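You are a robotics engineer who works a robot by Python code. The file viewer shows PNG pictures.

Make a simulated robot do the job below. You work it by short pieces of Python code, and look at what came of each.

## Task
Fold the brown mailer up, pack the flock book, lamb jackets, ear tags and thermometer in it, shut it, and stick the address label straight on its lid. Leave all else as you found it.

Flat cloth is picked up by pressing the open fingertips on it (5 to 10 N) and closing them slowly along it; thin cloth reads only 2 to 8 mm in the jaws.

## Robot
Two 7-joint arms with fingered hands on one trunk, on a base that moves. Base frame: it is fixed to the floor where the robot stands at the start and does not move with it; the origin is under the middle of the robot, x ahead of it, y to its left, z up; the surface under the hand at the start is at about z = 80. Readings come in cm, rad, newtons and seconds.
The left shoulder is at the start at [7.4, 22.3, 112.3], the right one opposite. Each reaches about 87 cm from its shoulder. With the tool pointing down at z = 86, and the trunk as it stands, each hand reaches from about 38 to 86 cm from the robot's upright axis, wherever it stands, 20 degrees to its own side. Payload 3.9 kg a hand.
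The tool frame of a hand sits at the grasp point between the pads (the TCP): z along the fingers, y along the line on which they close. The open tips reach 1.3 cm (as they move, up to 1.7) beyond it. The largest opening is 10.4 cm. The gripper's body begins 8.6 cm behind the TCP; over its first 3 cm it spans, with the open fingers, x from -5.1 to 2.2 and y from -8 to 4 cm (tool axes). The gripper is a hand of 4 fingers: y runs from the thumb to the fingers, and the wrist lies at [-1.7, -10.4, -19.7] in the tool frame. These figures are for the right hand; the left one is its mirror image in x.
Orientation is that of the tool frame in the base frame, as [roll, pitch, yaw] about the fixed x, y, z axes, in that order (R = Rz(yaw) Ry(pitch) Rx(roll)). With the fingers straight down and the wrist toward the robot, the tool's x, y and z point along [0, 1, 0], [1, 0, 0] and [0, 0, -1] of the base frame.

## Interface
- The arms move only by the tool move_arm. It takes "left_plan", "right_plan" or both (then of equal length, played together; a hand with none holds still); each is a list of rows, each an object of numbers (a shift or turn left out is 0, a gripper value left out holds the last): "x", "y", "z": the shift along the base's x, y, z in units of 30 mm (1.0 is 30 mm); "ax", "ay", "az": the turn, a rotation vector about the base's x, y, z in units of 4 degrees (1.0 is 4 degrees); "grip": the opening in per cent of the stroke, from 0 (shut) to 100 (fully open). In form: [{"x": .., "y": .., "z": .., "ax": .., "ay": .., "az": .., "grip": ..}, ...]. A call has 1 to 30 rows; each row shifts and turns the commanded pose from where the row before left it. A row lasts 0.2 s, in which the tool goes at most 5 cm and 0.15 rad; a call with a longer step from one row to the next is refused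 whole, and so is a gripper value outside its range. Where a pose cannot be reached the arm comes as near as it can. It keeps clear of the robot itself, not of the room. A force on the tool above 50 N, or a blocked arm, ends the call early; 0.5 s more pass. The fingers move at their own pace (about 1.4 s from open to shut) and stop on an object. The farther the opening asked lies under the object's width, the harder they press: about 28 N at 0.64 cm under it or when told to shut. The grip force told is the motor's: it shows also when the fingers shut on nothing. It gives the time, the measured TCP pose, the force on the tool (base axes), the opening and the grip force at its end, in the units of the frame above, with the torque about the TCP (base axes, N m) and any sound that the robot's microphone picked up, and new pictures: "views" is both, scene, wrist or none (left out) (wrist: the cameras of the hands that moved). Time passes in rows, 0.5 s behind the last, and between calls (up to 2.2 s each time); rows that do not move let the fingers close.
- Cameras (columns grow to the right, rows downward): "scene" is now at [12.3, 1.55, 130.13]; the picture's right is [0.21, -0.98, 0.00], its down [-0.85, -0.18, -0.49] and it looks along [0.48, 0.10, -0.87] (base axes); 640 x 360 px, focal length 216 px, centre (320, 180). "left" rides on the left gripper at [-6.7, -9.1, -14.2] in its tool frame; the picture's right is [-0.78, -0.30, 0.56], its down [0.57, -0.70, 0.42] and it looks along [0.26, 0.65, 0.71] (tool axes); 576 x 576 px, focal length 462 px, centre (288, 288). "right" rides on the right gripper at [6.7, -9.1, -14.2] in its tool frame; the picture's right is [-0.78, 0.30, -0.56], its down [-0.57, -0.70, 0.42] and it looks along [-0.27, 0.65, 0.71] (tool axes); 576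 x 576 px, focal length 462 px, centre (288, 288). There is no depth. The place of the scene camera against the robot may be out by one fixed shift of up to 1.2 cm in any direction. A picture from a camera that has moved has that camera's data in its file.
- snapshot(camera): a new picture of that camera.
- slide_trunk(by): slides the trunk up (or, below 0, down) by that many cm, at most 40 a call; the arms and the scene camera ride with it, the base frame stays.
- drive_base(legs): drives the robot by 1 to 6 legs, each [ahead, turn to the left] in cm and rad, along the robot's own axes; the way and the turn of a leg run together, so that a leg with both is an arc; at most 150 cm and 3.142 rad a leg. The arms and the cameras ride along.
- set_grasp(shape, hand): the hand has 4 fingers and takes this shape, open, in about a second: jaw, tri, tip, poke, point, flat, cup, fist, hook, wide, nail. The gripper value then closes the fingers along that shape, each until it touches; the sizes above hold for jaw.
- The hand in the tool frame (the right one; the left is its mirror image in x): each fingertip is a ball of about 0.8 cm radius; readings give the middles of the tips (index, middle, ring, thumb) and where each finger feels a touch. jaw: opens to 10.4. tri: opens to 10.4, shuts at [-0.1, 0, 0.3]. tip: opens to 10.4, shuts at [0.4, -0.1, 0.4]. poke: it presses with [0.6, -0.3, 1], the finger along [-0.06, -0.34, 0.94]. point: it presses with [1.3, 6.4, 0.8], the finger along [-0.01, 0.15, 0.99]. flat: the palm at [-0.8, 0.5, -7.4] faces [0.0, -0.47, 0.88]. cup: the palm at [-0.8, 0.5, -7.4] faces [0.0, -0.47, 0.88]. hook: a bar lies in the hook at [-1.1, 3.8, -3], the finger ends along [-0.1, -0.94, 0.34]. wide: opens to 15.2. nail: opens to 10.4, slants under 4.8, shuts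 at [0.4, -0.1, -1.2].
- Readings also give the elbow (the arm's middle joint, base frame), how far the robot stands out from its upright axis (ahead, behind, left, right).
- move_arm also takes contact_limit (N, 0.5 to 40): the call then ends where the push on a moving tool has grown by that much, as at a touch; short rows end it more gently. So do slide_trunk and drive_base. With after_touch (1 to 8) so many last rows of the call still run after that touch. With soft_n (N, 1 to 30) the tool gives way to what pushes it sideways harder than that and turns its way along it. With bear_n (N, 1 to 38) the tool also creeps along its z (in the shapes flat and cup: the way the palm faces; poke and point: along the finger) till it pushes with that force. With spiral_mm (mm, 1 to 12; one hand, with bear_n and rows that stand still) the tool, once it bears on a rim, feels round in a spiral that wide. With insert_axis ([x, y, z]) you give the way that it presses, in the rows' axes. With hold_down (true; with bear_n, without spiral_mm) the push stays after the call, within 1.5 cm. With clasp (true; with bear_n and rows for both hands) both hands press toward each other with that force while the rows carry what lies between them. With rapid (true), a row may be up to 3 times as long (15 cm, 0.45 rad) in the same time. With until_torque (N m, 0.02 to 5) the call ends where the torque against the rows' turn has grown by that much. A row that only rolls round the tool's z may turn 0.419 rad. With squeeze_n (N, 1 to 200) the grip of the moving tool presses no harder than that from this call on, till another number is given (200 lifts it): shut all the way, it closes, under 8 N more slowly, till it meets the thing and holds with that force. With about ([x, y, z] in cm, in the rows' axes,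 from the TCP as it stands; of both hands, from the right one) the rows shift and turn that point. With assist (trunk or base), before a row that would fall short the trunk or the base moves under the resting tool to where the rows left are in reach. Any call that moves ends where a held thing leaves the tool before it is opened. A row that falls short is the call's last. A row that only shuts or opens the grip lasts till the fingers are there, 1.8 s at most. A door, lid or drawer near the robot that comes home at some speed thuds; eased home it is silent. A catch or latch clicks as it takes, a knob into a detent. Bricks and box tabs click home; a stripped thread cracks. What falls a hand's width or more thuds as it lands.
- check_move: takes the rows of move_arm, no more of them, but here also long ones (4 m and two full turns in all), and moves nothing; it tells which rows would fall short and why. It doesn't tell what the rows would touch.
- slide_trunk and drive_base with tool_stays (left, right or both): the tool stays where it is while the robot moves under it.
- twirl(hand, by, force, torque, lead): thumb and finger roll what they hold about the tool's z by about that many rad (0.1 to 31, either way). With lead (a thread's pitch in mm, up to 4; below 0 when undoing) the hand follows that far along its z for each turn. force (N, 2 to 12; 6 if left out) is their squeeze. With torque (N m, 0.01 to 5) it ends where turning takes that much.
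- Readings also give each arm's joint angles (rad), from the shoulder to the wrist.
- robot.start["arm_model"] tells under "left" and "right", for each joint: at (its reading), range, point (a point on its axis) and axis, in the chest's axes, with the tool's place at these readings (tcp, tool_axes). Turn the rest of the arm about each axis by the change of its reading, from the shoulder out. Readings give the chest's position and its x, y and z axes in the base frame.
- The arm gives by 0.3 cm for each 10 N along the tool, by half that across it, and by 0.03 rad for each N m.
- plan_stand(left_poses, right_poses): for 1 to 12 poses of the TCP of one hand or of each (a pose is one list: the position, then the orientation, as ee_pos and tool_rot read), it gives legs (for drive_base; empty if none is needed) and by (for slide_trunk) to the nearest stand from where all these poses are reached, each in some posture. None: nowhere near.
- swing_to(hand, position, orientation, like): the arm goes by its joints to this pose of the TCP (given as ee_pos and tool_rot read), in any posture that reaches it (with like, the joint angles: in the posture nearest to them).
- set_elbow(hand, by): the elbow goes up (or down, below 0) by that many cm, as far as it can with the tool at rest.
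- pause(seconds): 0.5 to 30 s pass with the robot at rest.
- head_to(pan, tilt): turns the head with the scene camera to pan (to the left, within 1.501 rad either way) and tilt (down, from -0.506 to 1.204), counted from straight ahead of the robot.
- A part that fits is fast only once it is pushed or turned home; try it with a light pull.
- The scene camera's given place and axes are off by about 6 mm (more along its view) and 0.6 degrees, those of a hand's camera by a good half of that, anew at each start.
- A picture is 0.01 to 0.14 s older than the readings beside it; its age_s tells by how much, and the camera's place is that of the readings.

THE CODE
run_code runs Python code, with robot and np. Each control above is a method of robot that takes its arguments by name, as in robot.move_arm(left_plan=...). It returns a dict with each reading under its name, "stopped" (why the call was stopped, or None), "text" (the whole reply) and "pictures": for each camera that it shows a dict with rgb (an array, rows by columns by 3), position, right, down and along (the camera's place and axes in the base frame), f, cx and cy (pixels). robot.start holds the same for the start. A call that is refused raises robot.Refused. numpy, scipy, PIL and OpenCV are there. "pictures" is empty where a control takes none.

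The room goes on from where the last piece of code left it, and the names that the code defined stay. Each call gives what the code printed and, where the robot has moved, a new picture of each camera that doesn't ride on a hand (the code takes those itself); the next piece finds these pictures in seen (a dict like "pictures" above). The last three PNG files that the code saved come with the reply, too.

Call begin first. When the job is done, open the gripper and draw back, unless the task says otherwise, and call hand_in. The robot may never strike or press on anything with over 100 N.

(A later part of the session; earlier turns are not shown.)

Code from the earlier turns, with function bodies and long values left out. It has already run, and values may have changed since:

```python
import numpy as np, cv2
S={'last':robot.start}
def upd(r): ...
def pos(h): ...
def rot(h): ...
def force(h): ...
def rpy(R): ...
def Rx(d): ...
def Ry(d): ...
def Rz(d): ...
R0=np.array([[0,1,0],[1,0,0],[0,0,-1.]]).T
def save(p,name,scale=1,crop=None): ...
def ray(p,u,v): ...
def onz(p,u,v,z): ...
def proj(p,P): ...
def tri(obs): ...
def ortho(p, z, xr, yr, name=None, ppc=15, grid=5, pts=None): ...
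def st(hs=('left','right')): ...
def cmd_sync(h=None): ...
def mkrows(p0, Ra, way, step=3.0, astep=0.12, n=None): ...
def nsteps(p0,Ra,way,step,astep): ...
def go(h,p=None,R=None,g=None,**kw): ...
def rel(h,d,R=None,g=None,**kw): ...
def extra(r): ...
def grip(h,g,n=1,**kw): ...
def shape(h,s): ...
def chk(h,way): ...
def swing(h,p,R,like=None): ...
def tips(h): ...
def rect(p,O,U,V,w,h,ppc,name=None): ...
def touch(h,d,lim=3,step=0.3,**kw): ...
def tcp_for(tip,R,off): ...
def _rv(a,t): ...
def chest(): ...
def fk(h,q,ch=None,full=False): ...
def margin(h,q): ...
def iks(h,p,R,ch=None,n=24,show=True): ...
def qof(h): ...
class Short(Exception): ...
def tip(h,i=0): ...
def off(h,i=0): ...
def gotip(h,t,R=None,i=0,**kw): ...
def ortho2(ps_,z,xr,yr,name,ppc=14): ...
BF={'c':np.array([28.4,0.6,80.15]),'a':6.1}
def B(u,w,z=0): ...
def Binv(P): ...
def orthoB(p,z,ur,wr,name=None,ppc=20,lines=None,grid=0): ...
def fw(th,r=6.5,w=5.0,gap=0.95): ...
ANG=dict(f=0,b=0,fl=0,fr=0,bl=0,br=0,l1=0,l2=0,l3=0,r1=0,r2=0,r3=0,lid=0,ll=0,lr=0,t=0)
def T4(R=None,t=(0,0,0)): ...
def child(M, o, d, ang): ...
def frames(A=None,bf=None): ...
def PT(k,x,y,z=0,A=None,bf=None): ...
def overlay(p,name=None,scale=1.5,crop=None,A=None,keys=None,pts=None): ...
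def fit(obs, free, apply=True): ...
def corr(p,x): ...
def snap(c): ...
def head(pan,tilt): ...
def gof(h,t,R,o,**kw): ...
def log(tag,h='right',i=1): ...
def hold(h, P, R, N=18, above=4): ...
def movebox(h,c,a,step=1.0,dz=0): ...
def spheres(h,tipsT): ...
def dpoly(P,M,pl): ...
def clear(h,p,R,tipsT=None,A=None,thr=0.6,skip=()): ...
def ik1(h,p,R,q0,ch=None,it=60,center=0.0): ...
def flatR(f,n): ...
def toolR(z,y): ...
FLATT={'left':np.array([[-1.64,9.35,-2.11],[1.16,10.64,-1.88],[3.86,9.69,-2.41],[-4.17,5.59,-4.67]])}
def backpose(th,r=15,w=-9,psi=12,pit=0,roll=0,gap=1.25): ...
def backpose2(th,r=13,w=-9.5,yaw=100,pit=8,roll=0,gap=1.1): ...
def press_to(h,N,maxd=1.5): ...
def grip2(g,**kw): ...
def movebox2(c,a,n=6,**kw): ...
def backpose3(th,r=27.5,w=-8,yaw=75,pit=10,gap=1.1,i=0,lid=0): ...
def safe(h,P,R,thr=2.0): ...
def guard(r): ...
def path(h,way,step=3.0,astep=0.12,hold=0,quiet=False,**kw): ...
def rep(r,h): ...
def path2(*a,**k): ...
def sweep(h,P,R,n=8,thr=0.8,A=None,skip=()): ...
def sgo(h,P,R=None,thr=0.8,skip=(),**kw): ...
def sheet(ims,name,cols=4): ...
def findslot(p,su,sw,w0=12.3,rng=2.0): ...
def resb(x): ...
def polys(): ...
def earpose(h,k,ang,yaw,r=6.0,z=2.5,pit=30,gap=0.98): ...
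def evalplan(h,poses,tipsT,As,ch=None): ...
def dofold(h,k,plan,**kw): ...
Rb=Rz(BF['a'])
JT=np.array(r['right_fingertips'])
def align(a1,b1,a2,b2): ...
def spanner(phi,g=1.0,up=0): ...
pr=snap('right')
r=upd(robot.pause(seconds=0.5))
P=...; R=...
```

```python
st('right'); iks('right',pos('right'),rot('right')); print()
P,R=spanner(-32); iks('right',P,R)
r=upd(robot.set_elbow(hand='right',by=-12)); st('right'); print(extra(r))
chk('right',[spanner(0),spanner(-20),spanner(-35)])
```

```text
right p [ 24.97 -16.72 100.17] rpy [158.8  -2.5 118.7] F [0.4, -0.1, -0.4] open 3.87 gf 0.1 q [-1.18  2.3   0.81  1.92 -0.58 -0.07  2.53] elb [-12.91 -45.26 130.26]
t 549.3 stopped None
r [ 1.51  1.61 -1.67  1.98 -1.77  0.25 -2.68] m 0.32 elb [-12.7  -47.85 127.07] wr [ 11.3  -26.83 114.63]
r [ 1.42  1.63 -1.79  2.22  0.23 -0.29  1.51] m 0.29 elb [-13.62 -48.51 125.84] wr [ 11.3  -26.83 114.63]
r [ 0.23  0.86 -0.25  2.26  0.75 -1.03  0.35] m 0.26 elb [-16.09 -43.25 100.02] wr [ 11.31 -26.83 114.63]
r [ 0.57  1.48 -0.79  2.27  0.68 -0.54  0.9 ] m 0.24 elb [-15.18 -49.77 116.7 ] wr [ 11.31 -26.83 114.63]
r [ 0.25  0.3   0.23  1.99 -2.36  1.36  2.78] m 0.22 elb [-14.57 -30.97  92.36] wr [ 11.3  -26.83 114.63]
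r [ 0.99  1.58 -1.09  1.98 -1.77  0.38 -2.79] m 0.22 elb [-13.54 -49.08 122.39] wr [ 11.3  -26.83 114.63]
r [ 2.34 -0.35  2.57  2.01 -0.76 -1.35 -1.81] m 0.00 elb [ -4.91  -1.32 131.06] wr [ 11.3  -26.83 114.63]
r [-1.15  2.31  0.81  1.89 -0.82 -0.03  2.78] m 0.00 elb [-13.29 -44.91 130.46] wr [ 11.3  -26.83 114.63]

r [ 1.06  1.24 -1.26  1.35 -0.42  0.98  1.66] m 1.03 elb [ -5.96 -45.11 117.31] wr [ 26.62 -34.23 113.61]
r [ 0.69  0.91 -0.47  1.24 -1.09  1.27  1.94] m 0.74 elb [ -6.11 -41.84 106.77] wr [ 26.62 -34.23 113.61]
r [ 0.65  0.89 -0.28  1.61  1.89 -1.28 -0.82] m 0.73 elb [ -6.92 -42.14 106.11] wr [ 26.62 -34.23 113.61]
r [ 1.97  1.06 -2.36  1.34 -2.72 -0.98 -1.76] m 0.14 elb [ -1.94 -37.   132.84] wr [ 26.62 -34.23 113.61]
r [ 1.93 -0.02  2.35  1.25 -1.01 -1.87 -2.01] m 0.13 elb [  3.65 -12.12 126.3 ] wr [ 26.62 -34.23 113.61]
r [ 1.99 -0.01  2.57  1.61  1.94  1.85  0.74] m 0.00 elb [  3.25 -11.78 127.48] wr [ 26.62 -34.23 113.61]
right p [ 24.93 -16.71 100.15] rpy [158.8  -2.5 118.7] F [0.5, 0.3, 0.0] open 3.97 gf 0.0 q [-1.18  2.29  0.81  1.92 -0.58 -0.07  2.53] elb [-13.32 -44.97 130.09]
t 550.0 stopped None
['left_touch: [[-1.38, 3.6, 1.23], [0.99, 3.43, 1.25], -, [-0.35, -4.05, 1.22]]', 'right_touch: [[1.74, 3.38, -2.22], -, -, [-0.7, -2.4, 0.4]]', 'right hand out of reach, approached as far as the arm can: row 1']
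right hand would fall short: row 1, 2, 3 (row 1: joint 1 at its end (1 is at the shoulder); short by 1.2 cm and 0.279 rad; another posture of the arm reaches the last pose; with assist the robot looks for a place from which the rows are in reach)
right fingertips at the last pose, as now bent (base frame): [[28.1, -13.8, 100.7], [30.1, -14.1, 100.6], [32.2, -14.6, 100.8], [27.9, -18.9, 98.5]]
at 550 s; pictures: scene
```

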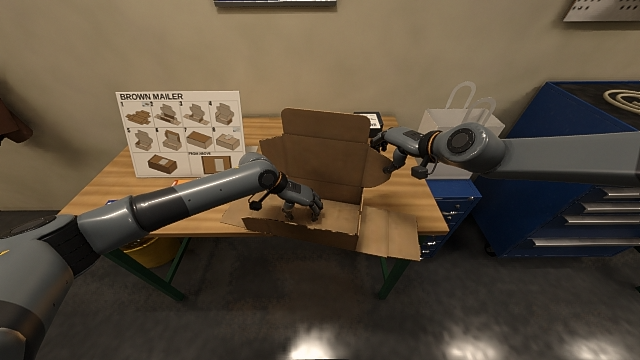

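```python
ANG['lr']=22
P,R=spanner(22,1.7);go('right',P,R,step=0.8,astep=0.06)
rel('right',[0,-0.5,6],step=1.5)
Pq=B(0,-36,27);Rq=Rz(BF['a']+50)@Ry(-15)@R0
go('right',Pq,Rq)
q,e=ik1('right',Pq,Rq,[0.4,1.0,-0.2,2.1,1.5,-1.2,0.0]);print(q,e)
swing('right',Pq,Rq,like=q);st('right')
P,R=spanner(22,1.8,6);sgo('right',P,R,thr=0.3)
P,R=spanner(22,1.8);sgo('right',P,R,thr=0.2,contact_limit=2,step=1.0);st('right')
chk('right',[spanner(20),spanner(0),spanner(-20),spanner(-35)])
```

```text
R p [ 24.8  -16.54 100.15] rpy [161.6  -3.4 100.2] F [0.2, -0.4, 0.1] op 3.78 gf 0.1 mg 0.01  
R p [ 24.66 -17.   106.08] rpy [161.2  -3.3  99.8] F [-0.4, 0.6, 0.3] op 3.78 gf 0.1 mg 0.07  
R p [ 12.57 -34.75 107.03] rpy [165.1   0.  127.4] F [0.0, 0.7, 0.1] op 3.78 gf 0.1 mg 0.13  
[-0.28  1.06  0.69  2.33  1.65 -1.28 -0.22] 1.8172778737461291e-06
R p [ 12.48 -34.91 107.15] rpy [164.7   0.1 127.4] F [-0.2, 0.4, -0.1] op 3.78 gf 0.0 mg 0.19  
right p [ 12.48 -34.91 107.15] rpy [164.7   0.1 127.4] F [-0.2, 0.4, -0.1] open 3.78 gf 0.0 q [-0.47  1.21  0.76  2.32  1.76 -1.1  -0.25] elb [-31.12 -49.58 110.65]
t 558.3 stopped None
R p [ 24.83 -16.35 106.05] rpy [162.5  -3.2  98.4] F [0.2, -0.2, -0.9] op 3.78 gf 0.0 mg 0.16  
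R p [ 24.67 -16.7   99.98] rpy [161.6  -3.2  98.4] F [0.9, -0.5, 1.4] op 3.78 gf 0.1 mg 0.15  
right p [ 24.67 -16.7   99.98] rpy [161.6  -3.2  98.4] F [0.9, -0.5, 1.4] open 3.78 gf 0.1 q [-0.92  2.42  0.58  2.19  0.22 -0.55  2.12] elb [-11.85 -42.37 133.49]
t 563.2 stopped None
right hand would fall short: row 2, 3, 4 (row 2: joint 1 at its end (1 is at the shoulder); short by 1.1 cm and 0.279 rad; another posture of the arm reaches the last pose; with assist the robot looks for a place from which the rows are in reach)
right fingertips at the last pose, as now bent (base frame): [[27.9, -13.8, 100.6], [29.9, -14.2, 100.6], [32.0, -14.7, 100.9], [27.7, -19.1, 98.5]]
at 563 s; pictures: scene
```

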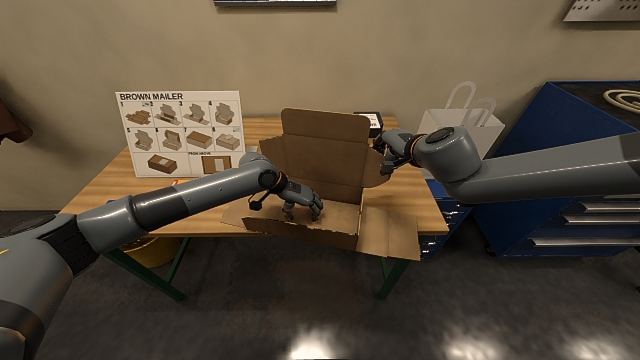

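```python
rel('right',[0,-0.5,7],step=1.5)
r=upd(robot.drive_base(legs=[[-6,0]],tool_stays='both')); print(r['robot x, y, heading'])
r=upd(robot.pause(seconds=0.5)); rep(r,'left')
Pq=np.array([27,-33,110.]);Rq=rot('right')
go('right',Pq,Rq)
iks('right',Pq,Rq)
q,e=ik1('right',Pq,Rq,[0.7,0.9,-0.4,1.9,0.9,-1.1,0.4]);print(q,e)
swing('right',Pq,Rq,like=q);st('right')
P,R=spanner(22,1.8,6);sgo('right',P,R,thr=0.3);st('right')
chk('right',[spanner(22,1.8),spanner(20),spanner(0),spanner(-20),spanner(-35)])
```

```text
R p [ 24.59 -17.09 107.26] rpy [161.7  -3.3  98. ] F [-0.5, -0.4, -0.3] op 3.78 gf 0.1 mg 0.20  
[-38.05, -0.38, 0.005]
L p [20.58  4.9  81.73] rpy [179.8   0.1   2.7] F [-0.81, -0.01, 8.33] op 5.49 gf 0.0 mg 1.00 -m-T 
R p [ 27.   -33.06 110.  ] rpy [161.6  -3.2  98. ] F [-0.5, 0.3, -0.1] op 3.78 gf 0.1 mg 0.10  
r [ 0.46  1.05 -0.08  1.94  0.92 -1.18  0.44] m 0.57 elb [-17.7  -46.16 107.47] wr [ 11.44 -37.73 125.29]
r [ 0.71  1.6  -0.62  1.98  1.15 -0.73  0.72] m 0.53 elb [-21.4  -49.93 121.47] wr [ 11.44 -37.73 125.29]
r [ 1.41  1.73 -1.46  2.01  1.16 -0.54  0.85] m 0.50 elb [-21.89 -48.96 127.61] wr [ 11.44 -37.73 125.29]
r [-0.68  2.28  0.49  1.88  1.3  -0.26  0.98] m 0.28 elb [-21.96 -44.46 134.39] wr [ 11.44 -37.73 125.29]
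r [ 2.1  -0.14  2.09  1.66 -0.94 -1.27 -1.32] m 0.26 elb [ -4.95  -7.98 130.31] wr [ 11.44 -37.73 125.29]
r [ 2.15 -0.14  2.34  1.96  2.34  1.26  1.44] m 0.22 elb [ -5.44  -7.38 130.67] wr [ 11.44 -37.73 125.29]
r [-0.54  2.44  0.13  1.77  0.33  0.07  2.06] m 0.12 elb [-21.1  -41.57 137.4 ] wr [ 11.44 -37.73 125.29]
r [ 0.57  0.57  0.42  1.67 -2.44  1.49  2.94] m 0.06 elb [-12.49 -37.03 100.56] wr [ 11.44 -37.73 125.29]
r [ 0.77  1.57 -0.6   1.61 -1.59  0.73 -2.94] m 0.06 elb [-20.43 -49.64 121.49] wr [ 11.44 -37.73 125.29]
[ 0.46  1.13 -0.12  1.95  0.96 -1.12  0.48] 2.8791823956330956e-05
R p [ 26.95 -33.02 110.05] rpy [161.9  -2.9  97.9] F [-0.2, 0.0, -0.4] op 3.78 gf 0.0 mg 0.56  
right p [ 26.95 -33.02 110.05] rpy [161.9  -2.9  97.9] F [-0.2, 0.0, -0.4] open 3.78 gf 0.0 q [ 0.5   1.33 -0.26  1.96  1.06 -0.97  0.57] elb [-19.76 -49.09 113.67]
t 572.6 stopped None
R p [ 24.75 -16.58 105.85] rpy [161.7  -3.5  98.4] F [-0.2, 0.6, 0.2] op 3.78 gf 0.1 mg 0.38  
right p [ 24.75 -16.58 105.85] rpy [161.7  -3.5  98.4] F [-0.2, 0.6, 0.2] open 3.78 gf 0.1 q [ 0.66  1.04 -0.56  2.14  0.6  -1.18  0.94] elb [-13.96 -44.6  108.52]
t 574.4 stopped None
every row is in reach
right fingertips at the last pose, as now bent (base frame): [[28.1, -13.8, 100.7], [30.1, -14.2, 100.7], [32.2, -14.7, 100.9], [27.9, -19.1, 98.6]]
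at 574 s; pictures: scene
```

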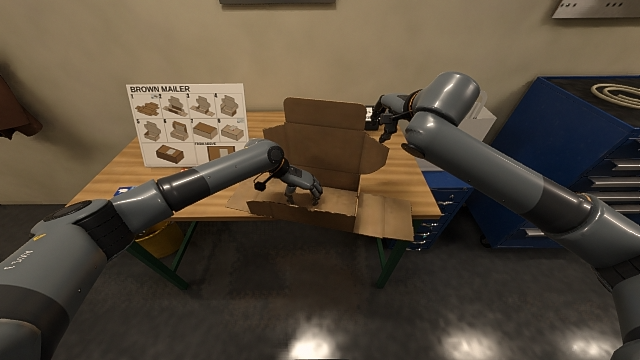

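```python
press_to('left',15,1.0)
P,R=spanner(22,1.8);sgo('right',P,R,thr=0.2,contact_limit=2,step=1.0)
for ph in (20,5,-10,-22,-32):
    P,R=spanner(ph);go('right',P,R,step=0.8,astep=0.06,hold=3,quiet=True);log(ph,'right',i=3)
ANG['lr']=-32
overlay(snap('right'),'a.png',1.3)
for ph,g in ((-15,1.1),(0,1.3),(0,1.9)):
    P,R=spanner(ph,g);go('right',P,R,step=0.8,astep=0.06,hold=3,quiet=True);log(ph,'right',i=3)
rel('right',[0,-1,7],step=1.5)
ANG['lr']=0
go('right',B(8,-28,29),Rz(BF['a']+80)@Ry(-10)@R0)
pr=snap('right');overlay(pr,'b.png',1.3)
overlay(snap('scene'),'c.png',3,(160,20,560,300))
```

```text
L p [20.51  4.86 81.58] rpy [179.7  -0.2   2.6] F [-1.58, 2.1, 14.98] op 5.73 gf 0.0 mg 1.00 im-T 
R p [ 24.78 -16.71  99.94] rpy [161.7  -3.   98.4] F [0.4, -0.3, -0.7] op 3.78 gf 0.0 mg 0.41  
20 [  5.8  -17.18  18.6 ] [-0.05, -0.25, 0.05] [-1.99, 1.96, 15.21] [] None []
5 [  7.12 -17.77  18.65] [-0.39, 0.19, -0.32] [-1.58, 2.29, 15.42] [1, 0, 0, 1] None []
-10 [  8.82 -17.64  18.23] [-0.04, -0.23, 0.48] [-1.88, 2.07, 14.51] [1, 0, 0, 1] None []
-22 [ 10.3  -17.66  18.34] [-0.23, 1.0, -0.29] [-1.72, 1.29, 14.99] [1, 0, 0, 1] None []
-32 [ 11.02 -17.45  18.36] [-0.35, 0.71, -0.13] [-1.65, 1.54, 14.83] [1, 0, 0, 1] None []
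-15 [  9.16 -17.71  18.48] [0.05, -0.37, 0.33] [-1.07, 1.38, 14.58] [0, 0, 0, 1] None []
0 [  7.73 -17.73  18.59] [0.31, -0.26, 0.13] [-0.99, 1.75, 15.04] [] None []
0 [  7.11 -17.39  18.68] [0.06, -0.06, 0.16] [-1.3, 1.78, 14.83] [] None []
R p [ 25.85 -17.86 106.92] rpy [161.6  -2.9 118.7] F [0.2, -0.4, 0.2] op 3.96 gf 0.0 mg 0.48  
R p [ 21.9  -28.94 109.18] rpy [170.   -0.1 157. ] F [0.3, -0.5, 0.9] op 3.97 gf 0.0 mg 0.69
at 598 s; pictures: scene, a.png, b.png, c.png
```

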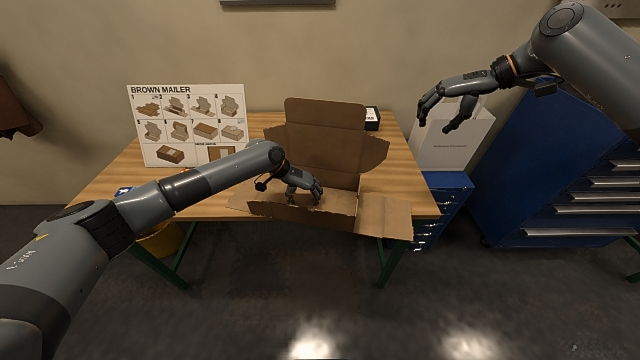

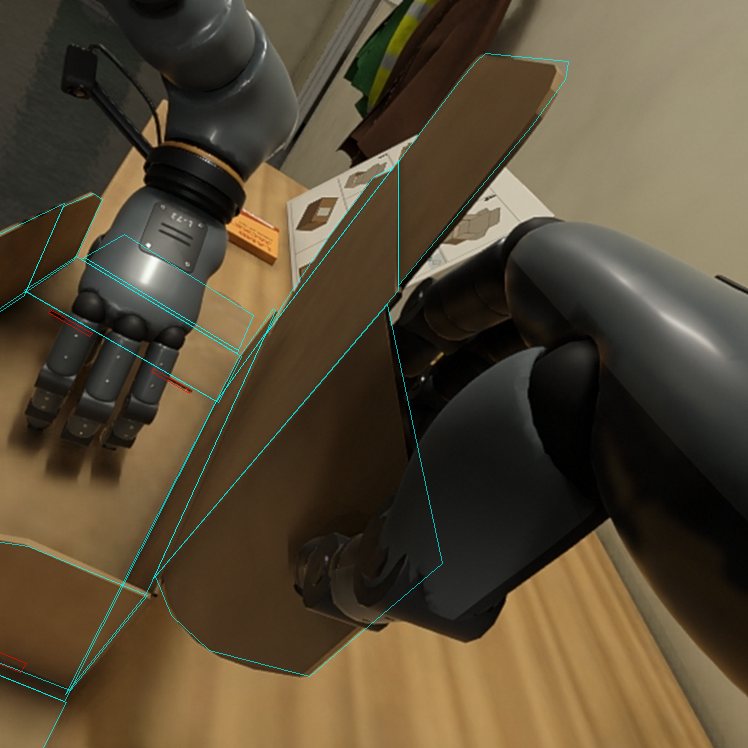

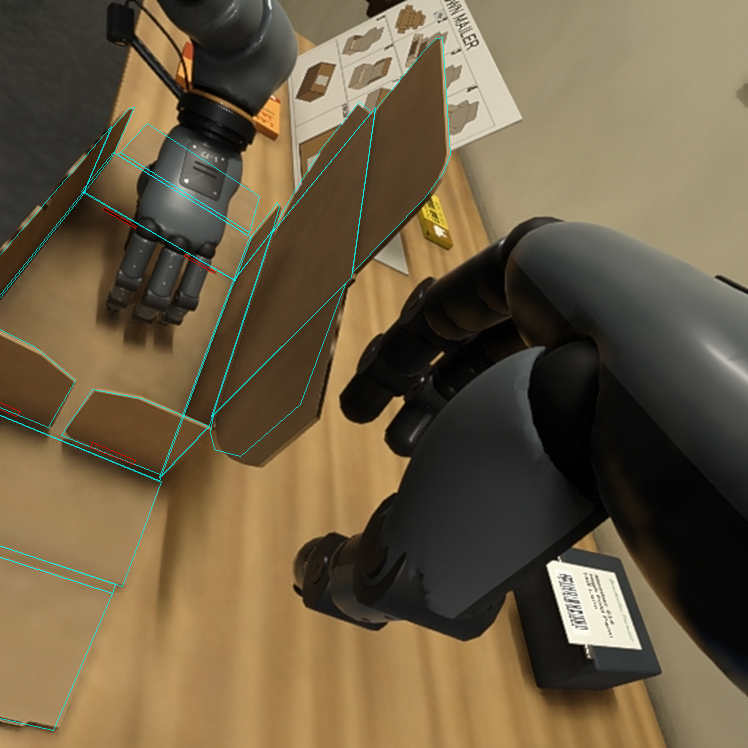

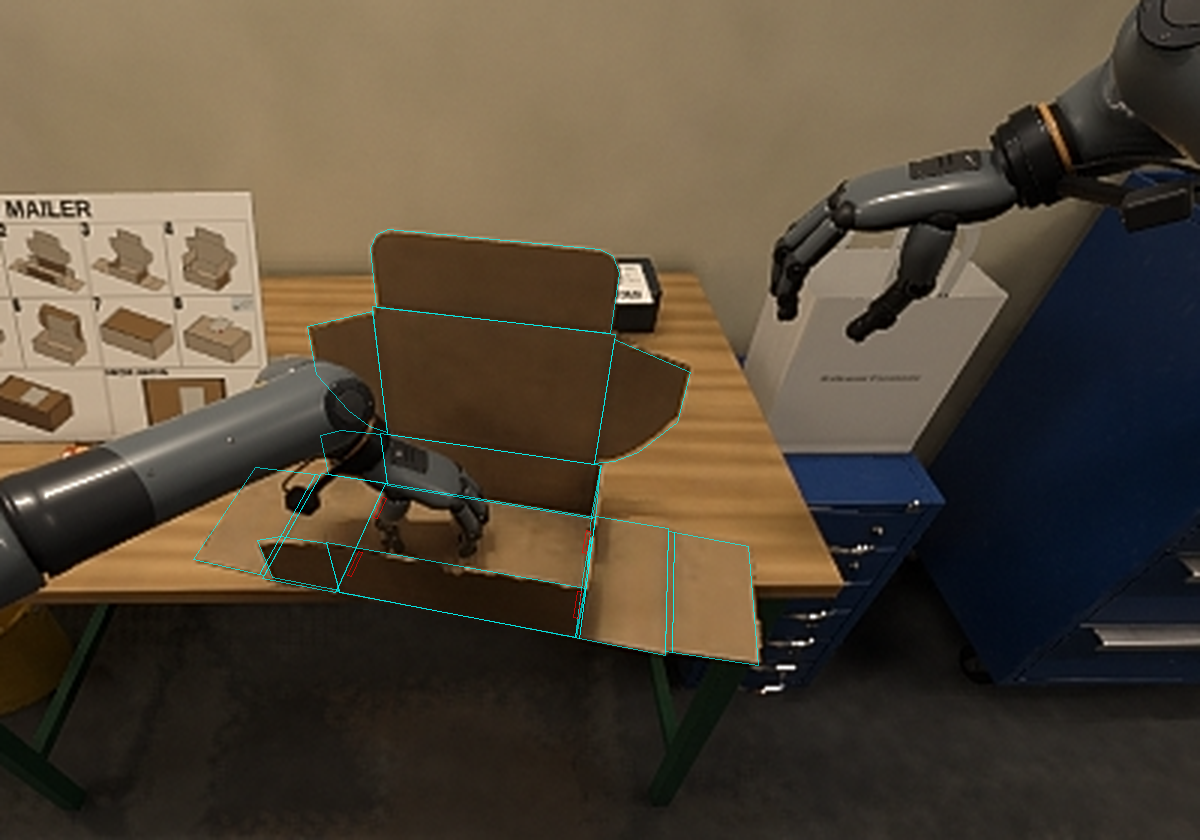

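```python
ANG['lr']=-9
go('right',B(0,-40,20),Rz(BF['a']+80)@Ry(-20)@R0)
shape('right','flat')
def sideA(s,th,psi):
    k='r' if s<0 else 'l'
    return {k+'1':th,k+'2':min(psi,90),k+'3':max(psi-90,0)}
def sidepose(h,th,psi,u=-3.0,r=5.3,pit=0,yaw=90,gap=1.0):
    s=-1 if h=='right' else 1;k='r' if s<0 else 'l'
    t=PT(k+'3',r,-s*u,-gap,A=sideA(s,th,psi))
    R=Rz(BF['a']-s*yaw)@Ry(pit-28)@R0
    return tcp_for(t,R,FLATT[h][1]),R
SP=[((0,0),dict(gap=2.0,r=11)),((0,0),dict(gap=2.0)),((15,0),dict(gap=1.2)),((30,0),dict(u=-2)),((50,0),dict(u=-1)),((70,0),dict(u=0)),((90,0),dict(u=0,pit=5)),((90,30),dict(u=0,pit=10,r=5.8)),((90,60),dict(u=0,pit=18,r=6)),((90,90),dict(u=0,pit=28,r=6))]
evalplan('right',[sidepose('right',*a,**kw) for a,kw in SP],FLATT['right'],[sideA(-1,*a) for a,kw in SP])
print(Binv(sidepose('right',0,0)[0]+sidepose('right',0,0)[1]@FLATT['right'][1]))
```

```text
R p [ 11.95 -38.61 100.17] rpy [160.    0.2 157.1] F [-0.2, -0.2, -0.2] op 3.97 gf 0.1 mg 0.34  
right flat [[1.64, 9.13, -1.9], [-1.04, 10.2, -1.55], [-3.86, 8.97, -1.7], [4.59, 5.32, -4.53]] ['left_touch: [[-1.49, 3.79, 1.29], [0.97, 3.56, 1.29], -, [-0.39, -4.24, 1.21]]']
{'r1': 0, 'r2': 0, 'r3': 0} [ 0.18  0.86 -0.1   1.03  2.04 -1.53 -1.83] e 0.000 m 0.48 
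{'r1': 0, 'r2': 0, 'r3': 0} [ 0.12  0.78 -0.07  1.22  1.95 -1.44 -1.71] e 0.000 m 0.57 ringD/r3:-0.6 idxD/r3:-0.3 midD/r3:0.5
{'r1': 15, 'r2': 0, 'r3': 0} [ 0.06  0.84 -0.02  1.39  1.98 -1.43 -1.59] e 0.000 m 0.58 ringD/r3:-0.4 idxD/r3:-0.2 midT/r3:0.2 midD/r3:0.3 ringT/r3:0.5
{'r1': 30, 'r2': 0, 'r3': 0} [ 0.06  0.87  0.01  1.48  1.99 -1.42 -1.49] e 0.000 m 0.59 midT/r3:0.0 ringD/r3:0.2 idxD/r3:0.4 ringT/r3:0.5
{'r1': 50, 'r2': 0, 'r3': 0} [ 0.09  0.88  0.01  1.59  1.98 -1.38 -1.36] e 0.000 m 0.63 midT/r3:0.0
{'r1': 70, 'r2': 0, 'r3': 0} [ 0.14  0.87 -0.02  1.67  1.94 -1.33 -1.24] e 0.000 m 0.68 midT/r3:0.0
{'r1': 90, 'r2': 0, 'r3': 0} [ 0.21  0.91 -0.13  1.8   1.85 -1.24 -1.06] e 0.000 m 0.72 midT/r3:-0.0
{'r1': 90, 'r2': 30, 'r3': 0} [ 0.3   0.95 -0.24  1.86  1.77 -1.18 -0.93] e 0.000 m 0.65 midT/r3:-0.0
{'r1': 90, 'r2': 60, 'r3': 0} [ 0.43  1.   -0.42  1.89  1.66 -1.14 -0.77] e 0.000 m 0.62 midT/r3:0.0
{'r1': 90, 'r2': 90, 'r3': 0} [ 0.59  1.04 -0.64  1.9   1.55 -1.14 -0.63] e 0.000 m 0.61 midT/r3:0.0 idxT/r3:0.2 ringT/r3:0.5
[ -3.   -27.15  -1.  ]
at 601 s; pictures: scene
```

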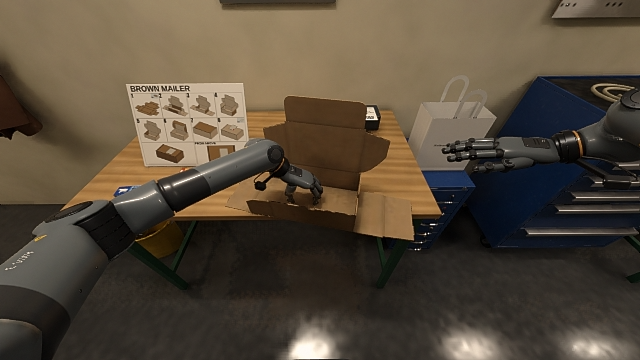

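```python
P,R=sidepose('right',0,0,u=-3.2,r=11.5,gap=-8); go('right',P,R)
P,R=sidepose('right',0,0,u=-3.2,r=11.5,gap=2.6); go('right',P,R,step=1.5,contact_limit=4)
P,R=sidepose('right',0,0,u=-3.2,r=5.0,gap=2.6); go('right',P,R,step=1.0,contact_limit=3)
for a,kw in [((12,0),dict(gap=1.5)),((25,0),dict(gap=1.2)),((45,0),{}),((65,0),{}),((80,0),{}),((90,0),dict(pit=5))]:
    P,R=sidepose('right',*a,u=-2.8,r=5.0,**kw); go('right',P,R,step=1.0,astep=0.06,hold=3,quiet=True); log(a,'right',1)
ANG.update(sideA(-1,86,8))
overlay(snap('scene'),'c.png',4,(220,80,480,260))
overlay(snap('left'),'a.png',1.3)
overlay(snap('right'),'b.png',1.3)
```

```text
R p [  7.   -39.81  81.37] rpy [151.9  -0.1 167.7] F [0.3, 0.7, 0.2] op 0.0 gf 0.0 mg 0.49  
R p [  7.09 -39.61  70.9 ] rpy [152.    0.1 167.1] F [0.9, -0.4, 0.2] op 0.0 gf 0.0 mg 0.54  
R p [  8.21 -33.    70.89] rpy [152.    0.1 167.1] F [-0.7, 0.5, -0.4] op 0.0 gf 0.0 mg 0.64  
(12, 0) [ -2.67 -27.14   1.25] [0.06, 0.29, -0.36] [-0.39, 0.82, 15.22] [0, 1, 0, 0] None []
(25, 0) [ -2.94 -26.05   4.69] [0.01, -0.48, -1.07] [-0.39, 0.82, 15.0] [0, 1, 0, 0] None []
(45, 0) [ -2.92 -23.59   9.44] [-0.24, -0.53, -0.59] [-0.44, 0.89, 15.09] [0, 1, 0, 0] None []
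(65, 0) [ -2.99 -19.75  12.23] [0.19, -0.67, -0.6] [-0.47, 0.68, 15.06] [0, 1, 0, 0] None []
(80, 0) [ -2.77 -16.31  13.61] [-0.08, -0.44, 0.22] [-0.19, 0.82, 14.27] [0, 1, 0, 0] None []
(90, 0) [ -2.83 -14.19  13.91] [-0.2, -1.08, -0.26] [0.22, 1.08, 14.96] [0, 1, 0, 0] None []
at 622 s; pictures: scene, c.png, a.png, b.png
```

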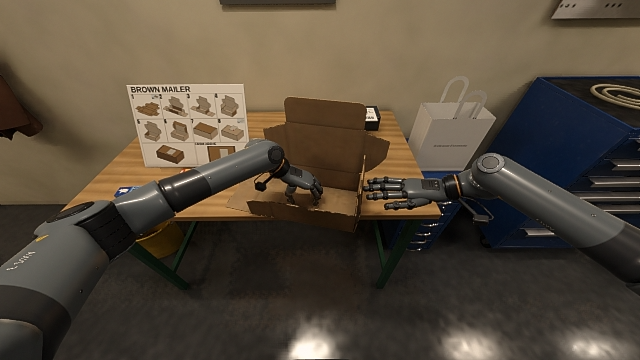

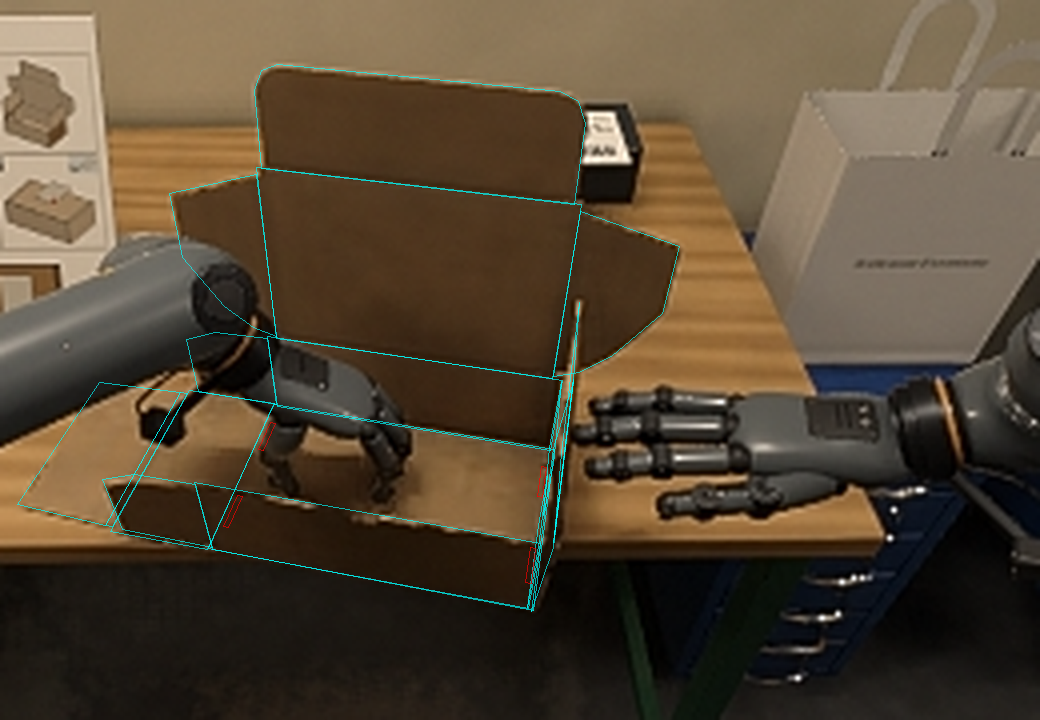

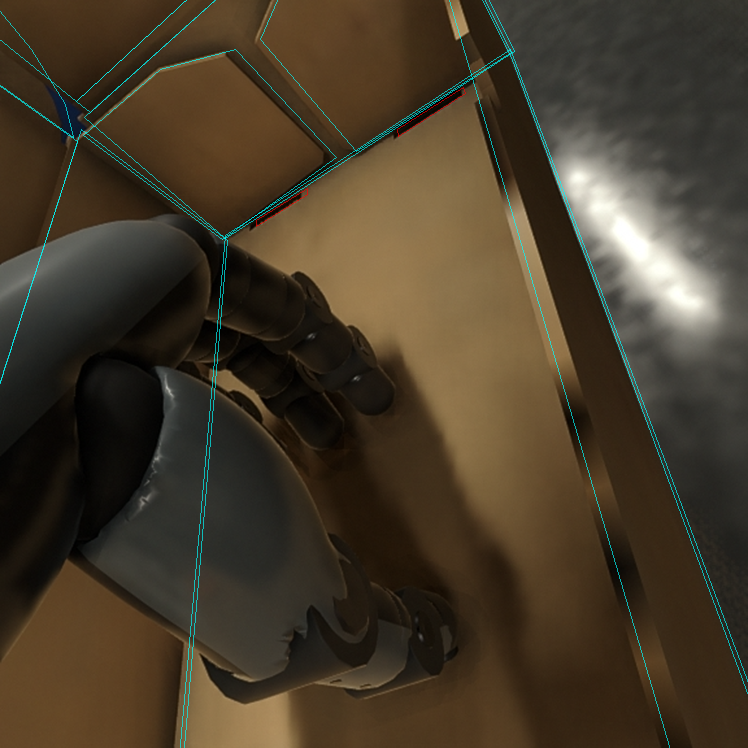

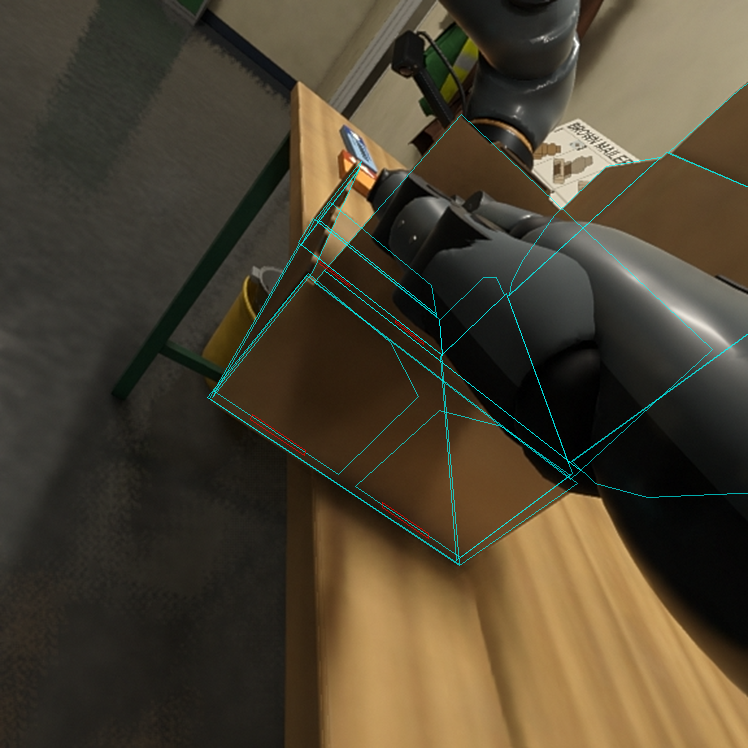

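```python
for a,kw in [((90,20),dict(pit=10,r=5.3)),((90,40),dict(pit=15,r=5.6)),((90,60),dict(pit=22,r=5.8))]:
    P,R=sidepose('right',*a,u=-2.5,**kw); go('right',P,R,step=0.8,astep=0.06,hold=3,quiet=True); log(a,'right',1)
ANG.update(sideA(-1,90,60))
overlay(snap('left'),'a.png',1.3)
for a,kw in [((90,80),dict(pit=28,r=6)),((90,100),dict(pit=36,r=6))]:
    P,R=sidepose('right',*a,u=-2.5,**kw); go('right',P,R,step=0.8,astep=0.06,hold=3,quiet=True); log(a,'right',1)
ANG.update(sideA(-1,90,100))
overlay(snap('scene'),'c.png',4,(220,80,480,260))
overlay(snap('right'),'b.png',1.3)
```

```text
(90, 20) [ -2.44 -11.58  14.5 ] [-0.36, -1.2, -0.11] [0.27, 1.25, 15.1] [0, 1, 0, 0] None []
(90, 40) [-2.6  -9.79 13.78] [-0.39, -2.51, 0.5] [-0.13, 1.22, 14.88] [0, 1, 0, 0] None []
(90, 60) [-2.43 -7.79 12.52] [-0.79, -2.0, 0.88] [-0.16, 0.47, 14.78] [0, 1, 0, 0] None []
(90, 80) [-2.6  -6.47 10.62] [0.22, -0.89, 1.34] [0.01, 0.38, 14.86] [0, 1, 0, 0] None []
(90, 100) [-2.61 -6.39  8.21] [0.2, 0.48, 1.66] [-0.23, -0.15, 14.42] [0, 1, 0, 0] None []
at 630 s; pictures: scene, a.png, c.png, b.png
```

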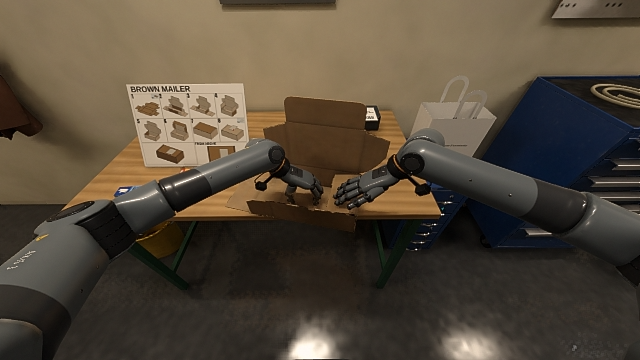

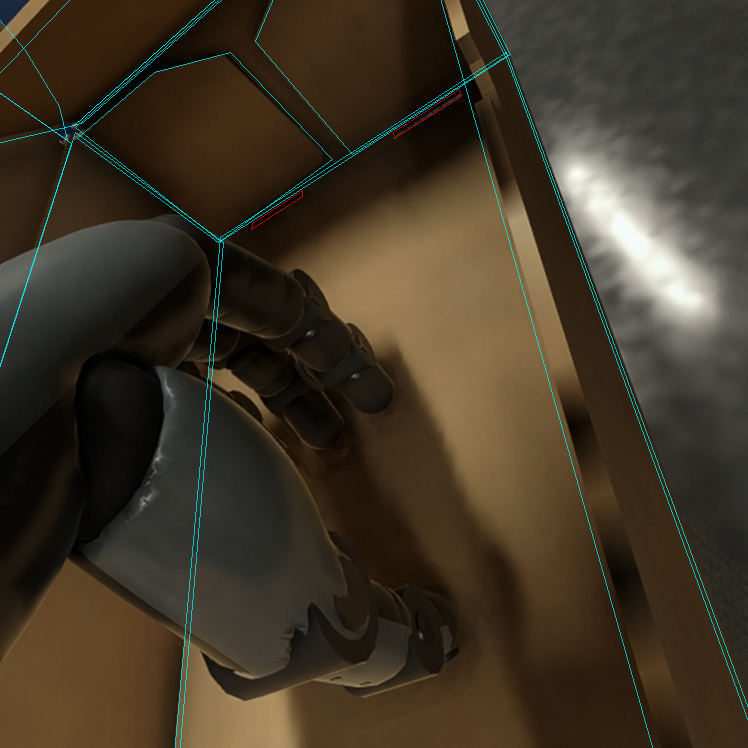

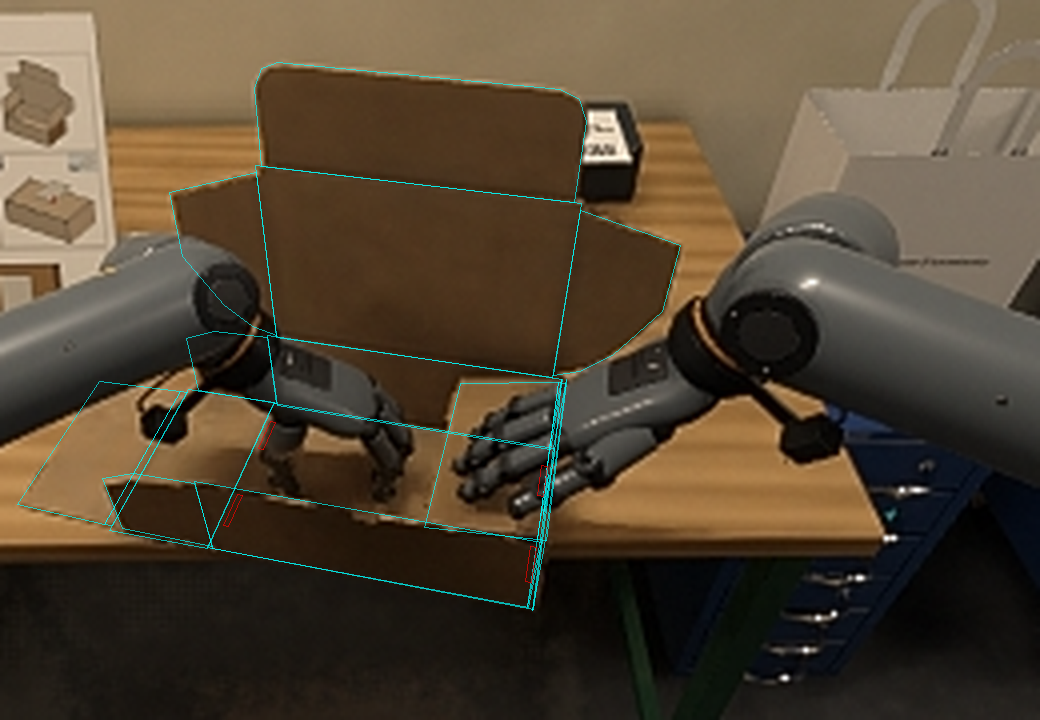

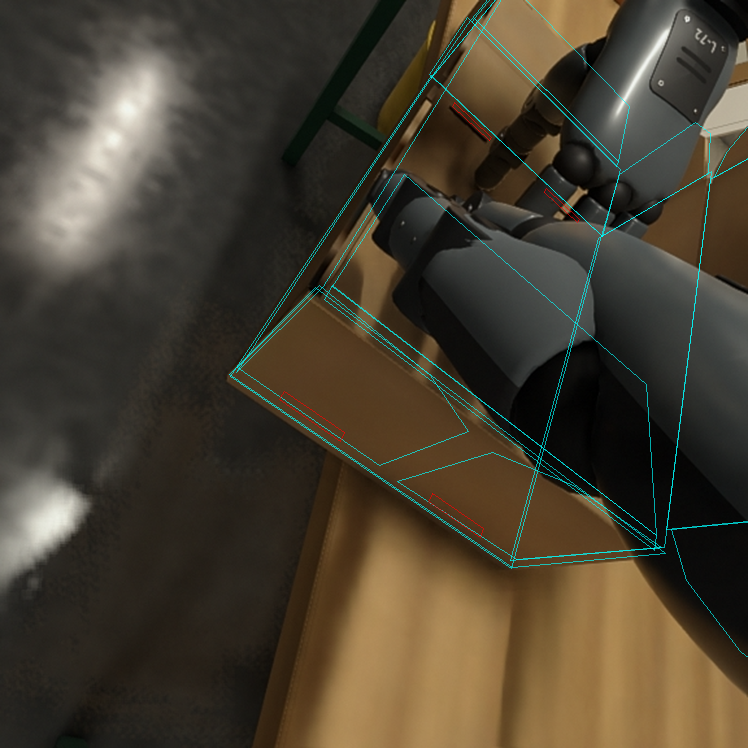

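```python
for a,kw in [((90,75),dict(pit=30,r=6)),((88,50),dict(pit=20,r=5.8)),((75,50),dict(pit=15,r=5.8)),((60,45),dict(pit=10,r=5.8)),((45,35),dict(pit=10,r=5.8))]:
    P,R=sidepose('right',*a,u=-2.5,**kw); go('right',P,R,step=0.8,astep=0.06,hold=3,quiet=True); log(a,'right',1)
rel('right',Rz(BF['a'])@np.array([0,-7,5]))
shape('right','jaw')
ANG.update(r1=55,r2=35,r3=20)
ps=snap('scene');pr=snap('right')
overlay(ps,'c.png',4,(220,80,480,260))
overlay(pr,'b.png',1.3)
overlay(snap('left'),'a.png',1.3)
```

```text
(90, 75) [-2.73 -6.68 10.98] [-0.28, -0.22, 0.59] [-0.16, 0.45, 14.89] [0, 1, 0, 0] None []
(88, 50) [-2.53 -9.   13.42] [-0.32, -0.24, 0.19] [0.04, 0.87, 14.5] [] None []
(75, 50) [ -2.56 -12.18  13.99] [-0.15, -0.04, 0.19] [0.04, 0.76, 14.81] [] None []
(60, 45) [ -2.5  -16.42  13.85] [-0.03, 0.03, 0.06] [-0.54, 0.17, 14.4] [] None []
(45, 35) [ -2.78 -20.73  12.06] [0.26, 0.03, -0.1] [0.05, 0.44, 14.72] [] None []
R p [  8.61 -35.48  92.32] rpy [161.9   0.1 167.3] F [-0.5, 0.7, 0.4] op 0.0 gf 0.1 mg 0.42  
right jaw [[1.17, 5.96, 0.18], [-1.1, 6.23, 0.31], [-3.6, 6.4, -0.15], [0.82, -5.34, 0.45]] ['left_touch: [-, [1.01, 3.63, 1.38], -, [-0.39, -4.24, 1.22]]']
at 641 s; pictures: scene, c.png, b.png, a.png
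```

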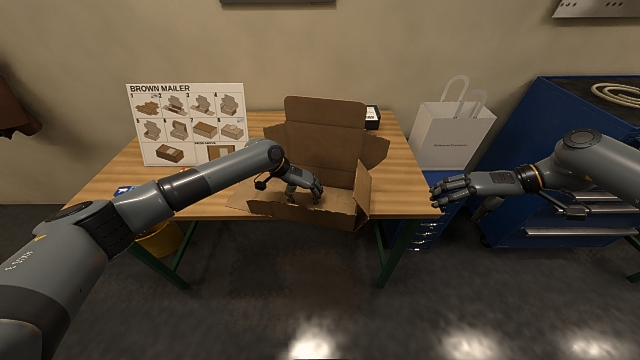

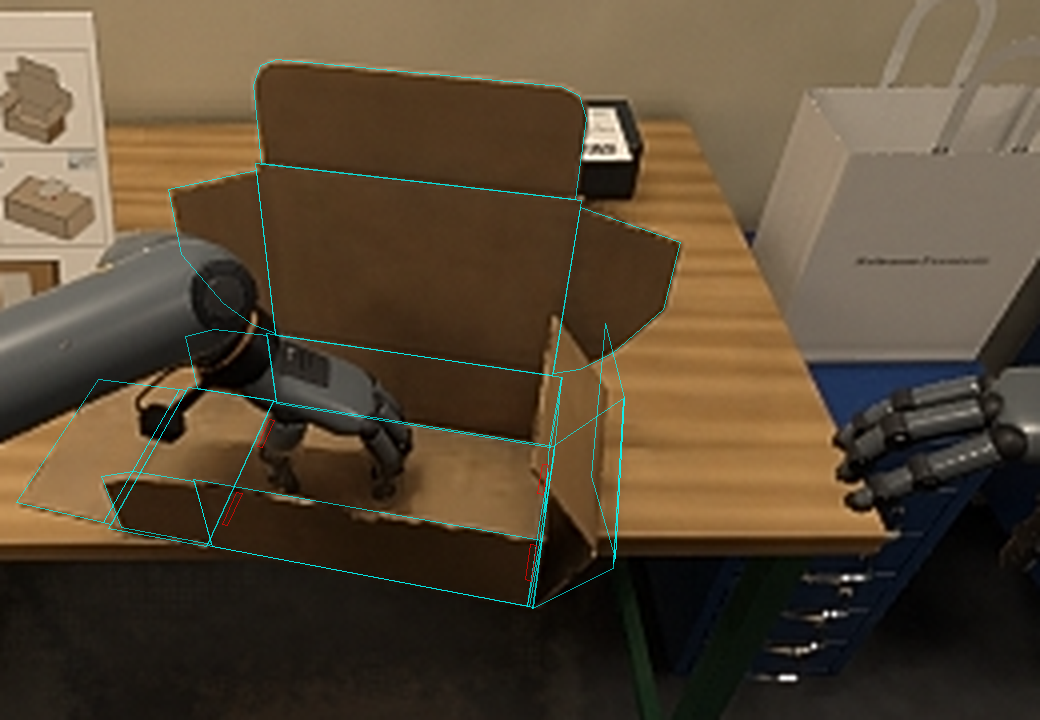

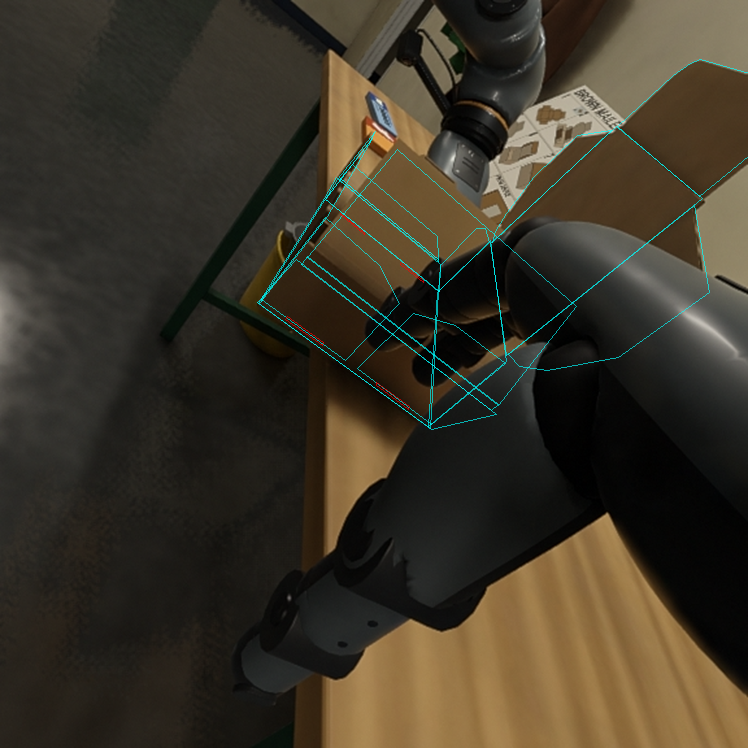

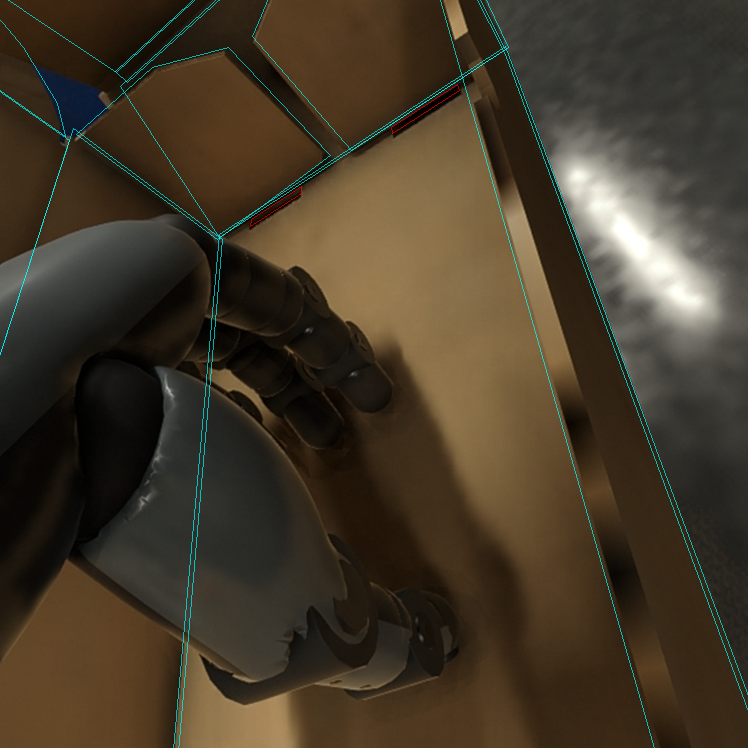

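```python
fit([(ps,220+596/4,80+553/4,'r1',8.35,-8.25),(ps,220+531/4,80+467/4,'r3',8,-7.45),(ps,220+553/4,80+318/4,'r3',8,7.45),(pr,392/1.3,140/1.3,'r3',8,-7.45),(pr,298/1.3,250/1.3,'r1',8.35,-8.25)],['r1','r2'])
def jawtips(h,g):
    a=np.array([[0.72,0.82,0.38],[-1.1,0.82,0.4],[-3,0.82,0.0],[0,-0.88,0.3]]);b=np.array([[1.18,5.95,0.3],[-1.1,6.03,0.37],[-3.48,5.96,0.03],[0,-6.03,0.1]])
    T=a+(b-a)*g/100
    return T*([1,1,1] if h=='right' else [-1,1,1])
def sideA2(s,th,psi):
    k='r' if s<0 else 'l';a=min(90,psi*0.6) 
    return {k+'1':th,k+'2':a,k+'3':psi-a}
def pinchpose(h,th,psi,rt=4.8,rf=5.6,gt=1.0,gf=1.0,u=-1.0):
    s=-1 if h=='right' else 1;k='r' if s<0 else 'l';A=sideA2(s,th,psi)
    T=PT(k+'1',rt,-s*u,-gt,A=A);Fi=PT(k+'3',rf,-s*u,-gf,A=A)
    d=Fi-T;L=np.linalg.norm(d);g=float(np.clip((L-1.7)/10.3*100,0,100));y=d/L
    x=Rz(BF['a'])@np.array([s*1.0,0,0]);z=np.cross(x,y)
    R=np.stack([x,y,z],1)
    return (T+Fi)/2-R@np.array([0,0,0.3]),R,g
PP=[((62,72),dict(gt=2.5,gf=2.5,rt=6,rf=6.5)),((64,72),dict(rt=5.5,rf=6.2)),((78,76),dict(rt=5.3,rf=6)),((90,85),{}),((90,105),{}),((90,125),{}),((90,145),dict(rf=5.4)),((90,162),dict(rf=5.2,rt=4.2)),((90,175),dict(rf=5,rt=3.8))]
q=qof('right')
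for a,kw in PP:
    P,R,g=pinchpose('right',*a,**kw);q,e=ik1('right',P,R,q,center=0.3)
    print(a,'g %.0f'%g,'el %.0f'%np.degrees(np.arcsin(R[2,1])),q,'e %.3f m %.2f'%(e,margin('right',q)),clear('right',P,R,jawtips('right',g),sideA2(-1,*a)))
print([(n,Binv(pos('left')+rot('left')@c)) for n,c,r in spheres('left',S['last']['left_fingertips']) if n in('idxP','midP','idxK','midT')])
```

```text
{'r1': np.float64(62.4), 'r2': np.float64(44.7)} res [ 1.3  2.1  2.   1.8  1.9  1.6  2.2  4.6  5.  -2.3]
(62, 72) g 91 el 69 [ 0.21  0.38  0.16  1.4   2.18 -1.47 -1.5 ] e 0.000 m 0.54 
(64, 72) g 74 el 67 [ 0.21  0.34  0.16  1.42  2.11 -1.46 -1.49] e 0.000 m 0.55 midT/r3:-0.1 idxT/r3:-0.0 thT/r1:0.1 ringT/r3:0.2
(78, 76) g 73 el 52 [ 0.21  0.44  0.01  1.61  1.93 -1.29 -1.31] e 0.000 m 0.72 midT/r3:-0.1 idxT/r3:-0.0 thT/r1:0.1 ringT/r3:0.2
(90, 85) g 70 el 38 [ 0.26  0.55 -0.16  1.72  1.74 -1.17 -1.11] e 0.000 m 0.79 midT/r3:-0.1 idxT/r3:-0.0 thT/r1:0.1 ringT/r3:0.2 thT/fr:0.4
(90, 105) g 61 el 25 [ 0.35  0.68 -0.33  1.79  1.6  -1.11 -0.92] e 0.000 m 0.73 midT/r3:-0.1 idxT/r3:-0.1 thT/r1:0.0 ringT/r3:0.2 thT/fr:0.4
(90, 125) g 51 el 11 [ 0.5   0.8  -0.53  1.82  1.47 -1.1  -0.71] e 0.000 m 0.70 midT/r3:-0.1 idxT/r3:-0.1 thT/r1:-0.0 ringT/r3:0.2 thT/fr:0.3
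(90, 145) g 38 el -3 [ 0.69  0.87 -0.77  1.81  1.39 -1.14 -0.52] e 0.000 m 0.70 idxT/r3:-0.1 midT/r3:-0.1 thT/r1:-0.0 ringT/r3:0.2 thT/fr:0.3 thD/r1:0.6
(90, 162) g 25 el -7 [ 0.77  0.91 -0.88  1.81  1.4  -1.12 -0.48] e 0.000 m 0.70 idxT/r3:-0.1 midT/r3:-0.1 thT/r1:-0.0 ringT/r3:0.1 thT/fr:0.3 thD/r1:0.6
(90, 175) g 14 el -6 [ 0.78  0.95 -0.92  1.81  1.43 -1.08 -0.49] e 0.000 m 0.70 idxT/r3:-0.0 midT/r3:-0.0 thT/r1:-0.0 ringT/r3:0.0 thT/fr:0.3
[('idxP', array([-0.59, -0.77,  5.37])), ('idxK', array([-1.3 ,  1.28,  8.68])), ('midT', array([1.19, 1.18, 0.88])), ('midP', array([ 1.51, -0.15,  5.35]))]
at 641 s; pictures: none, as the robot has not moved
```

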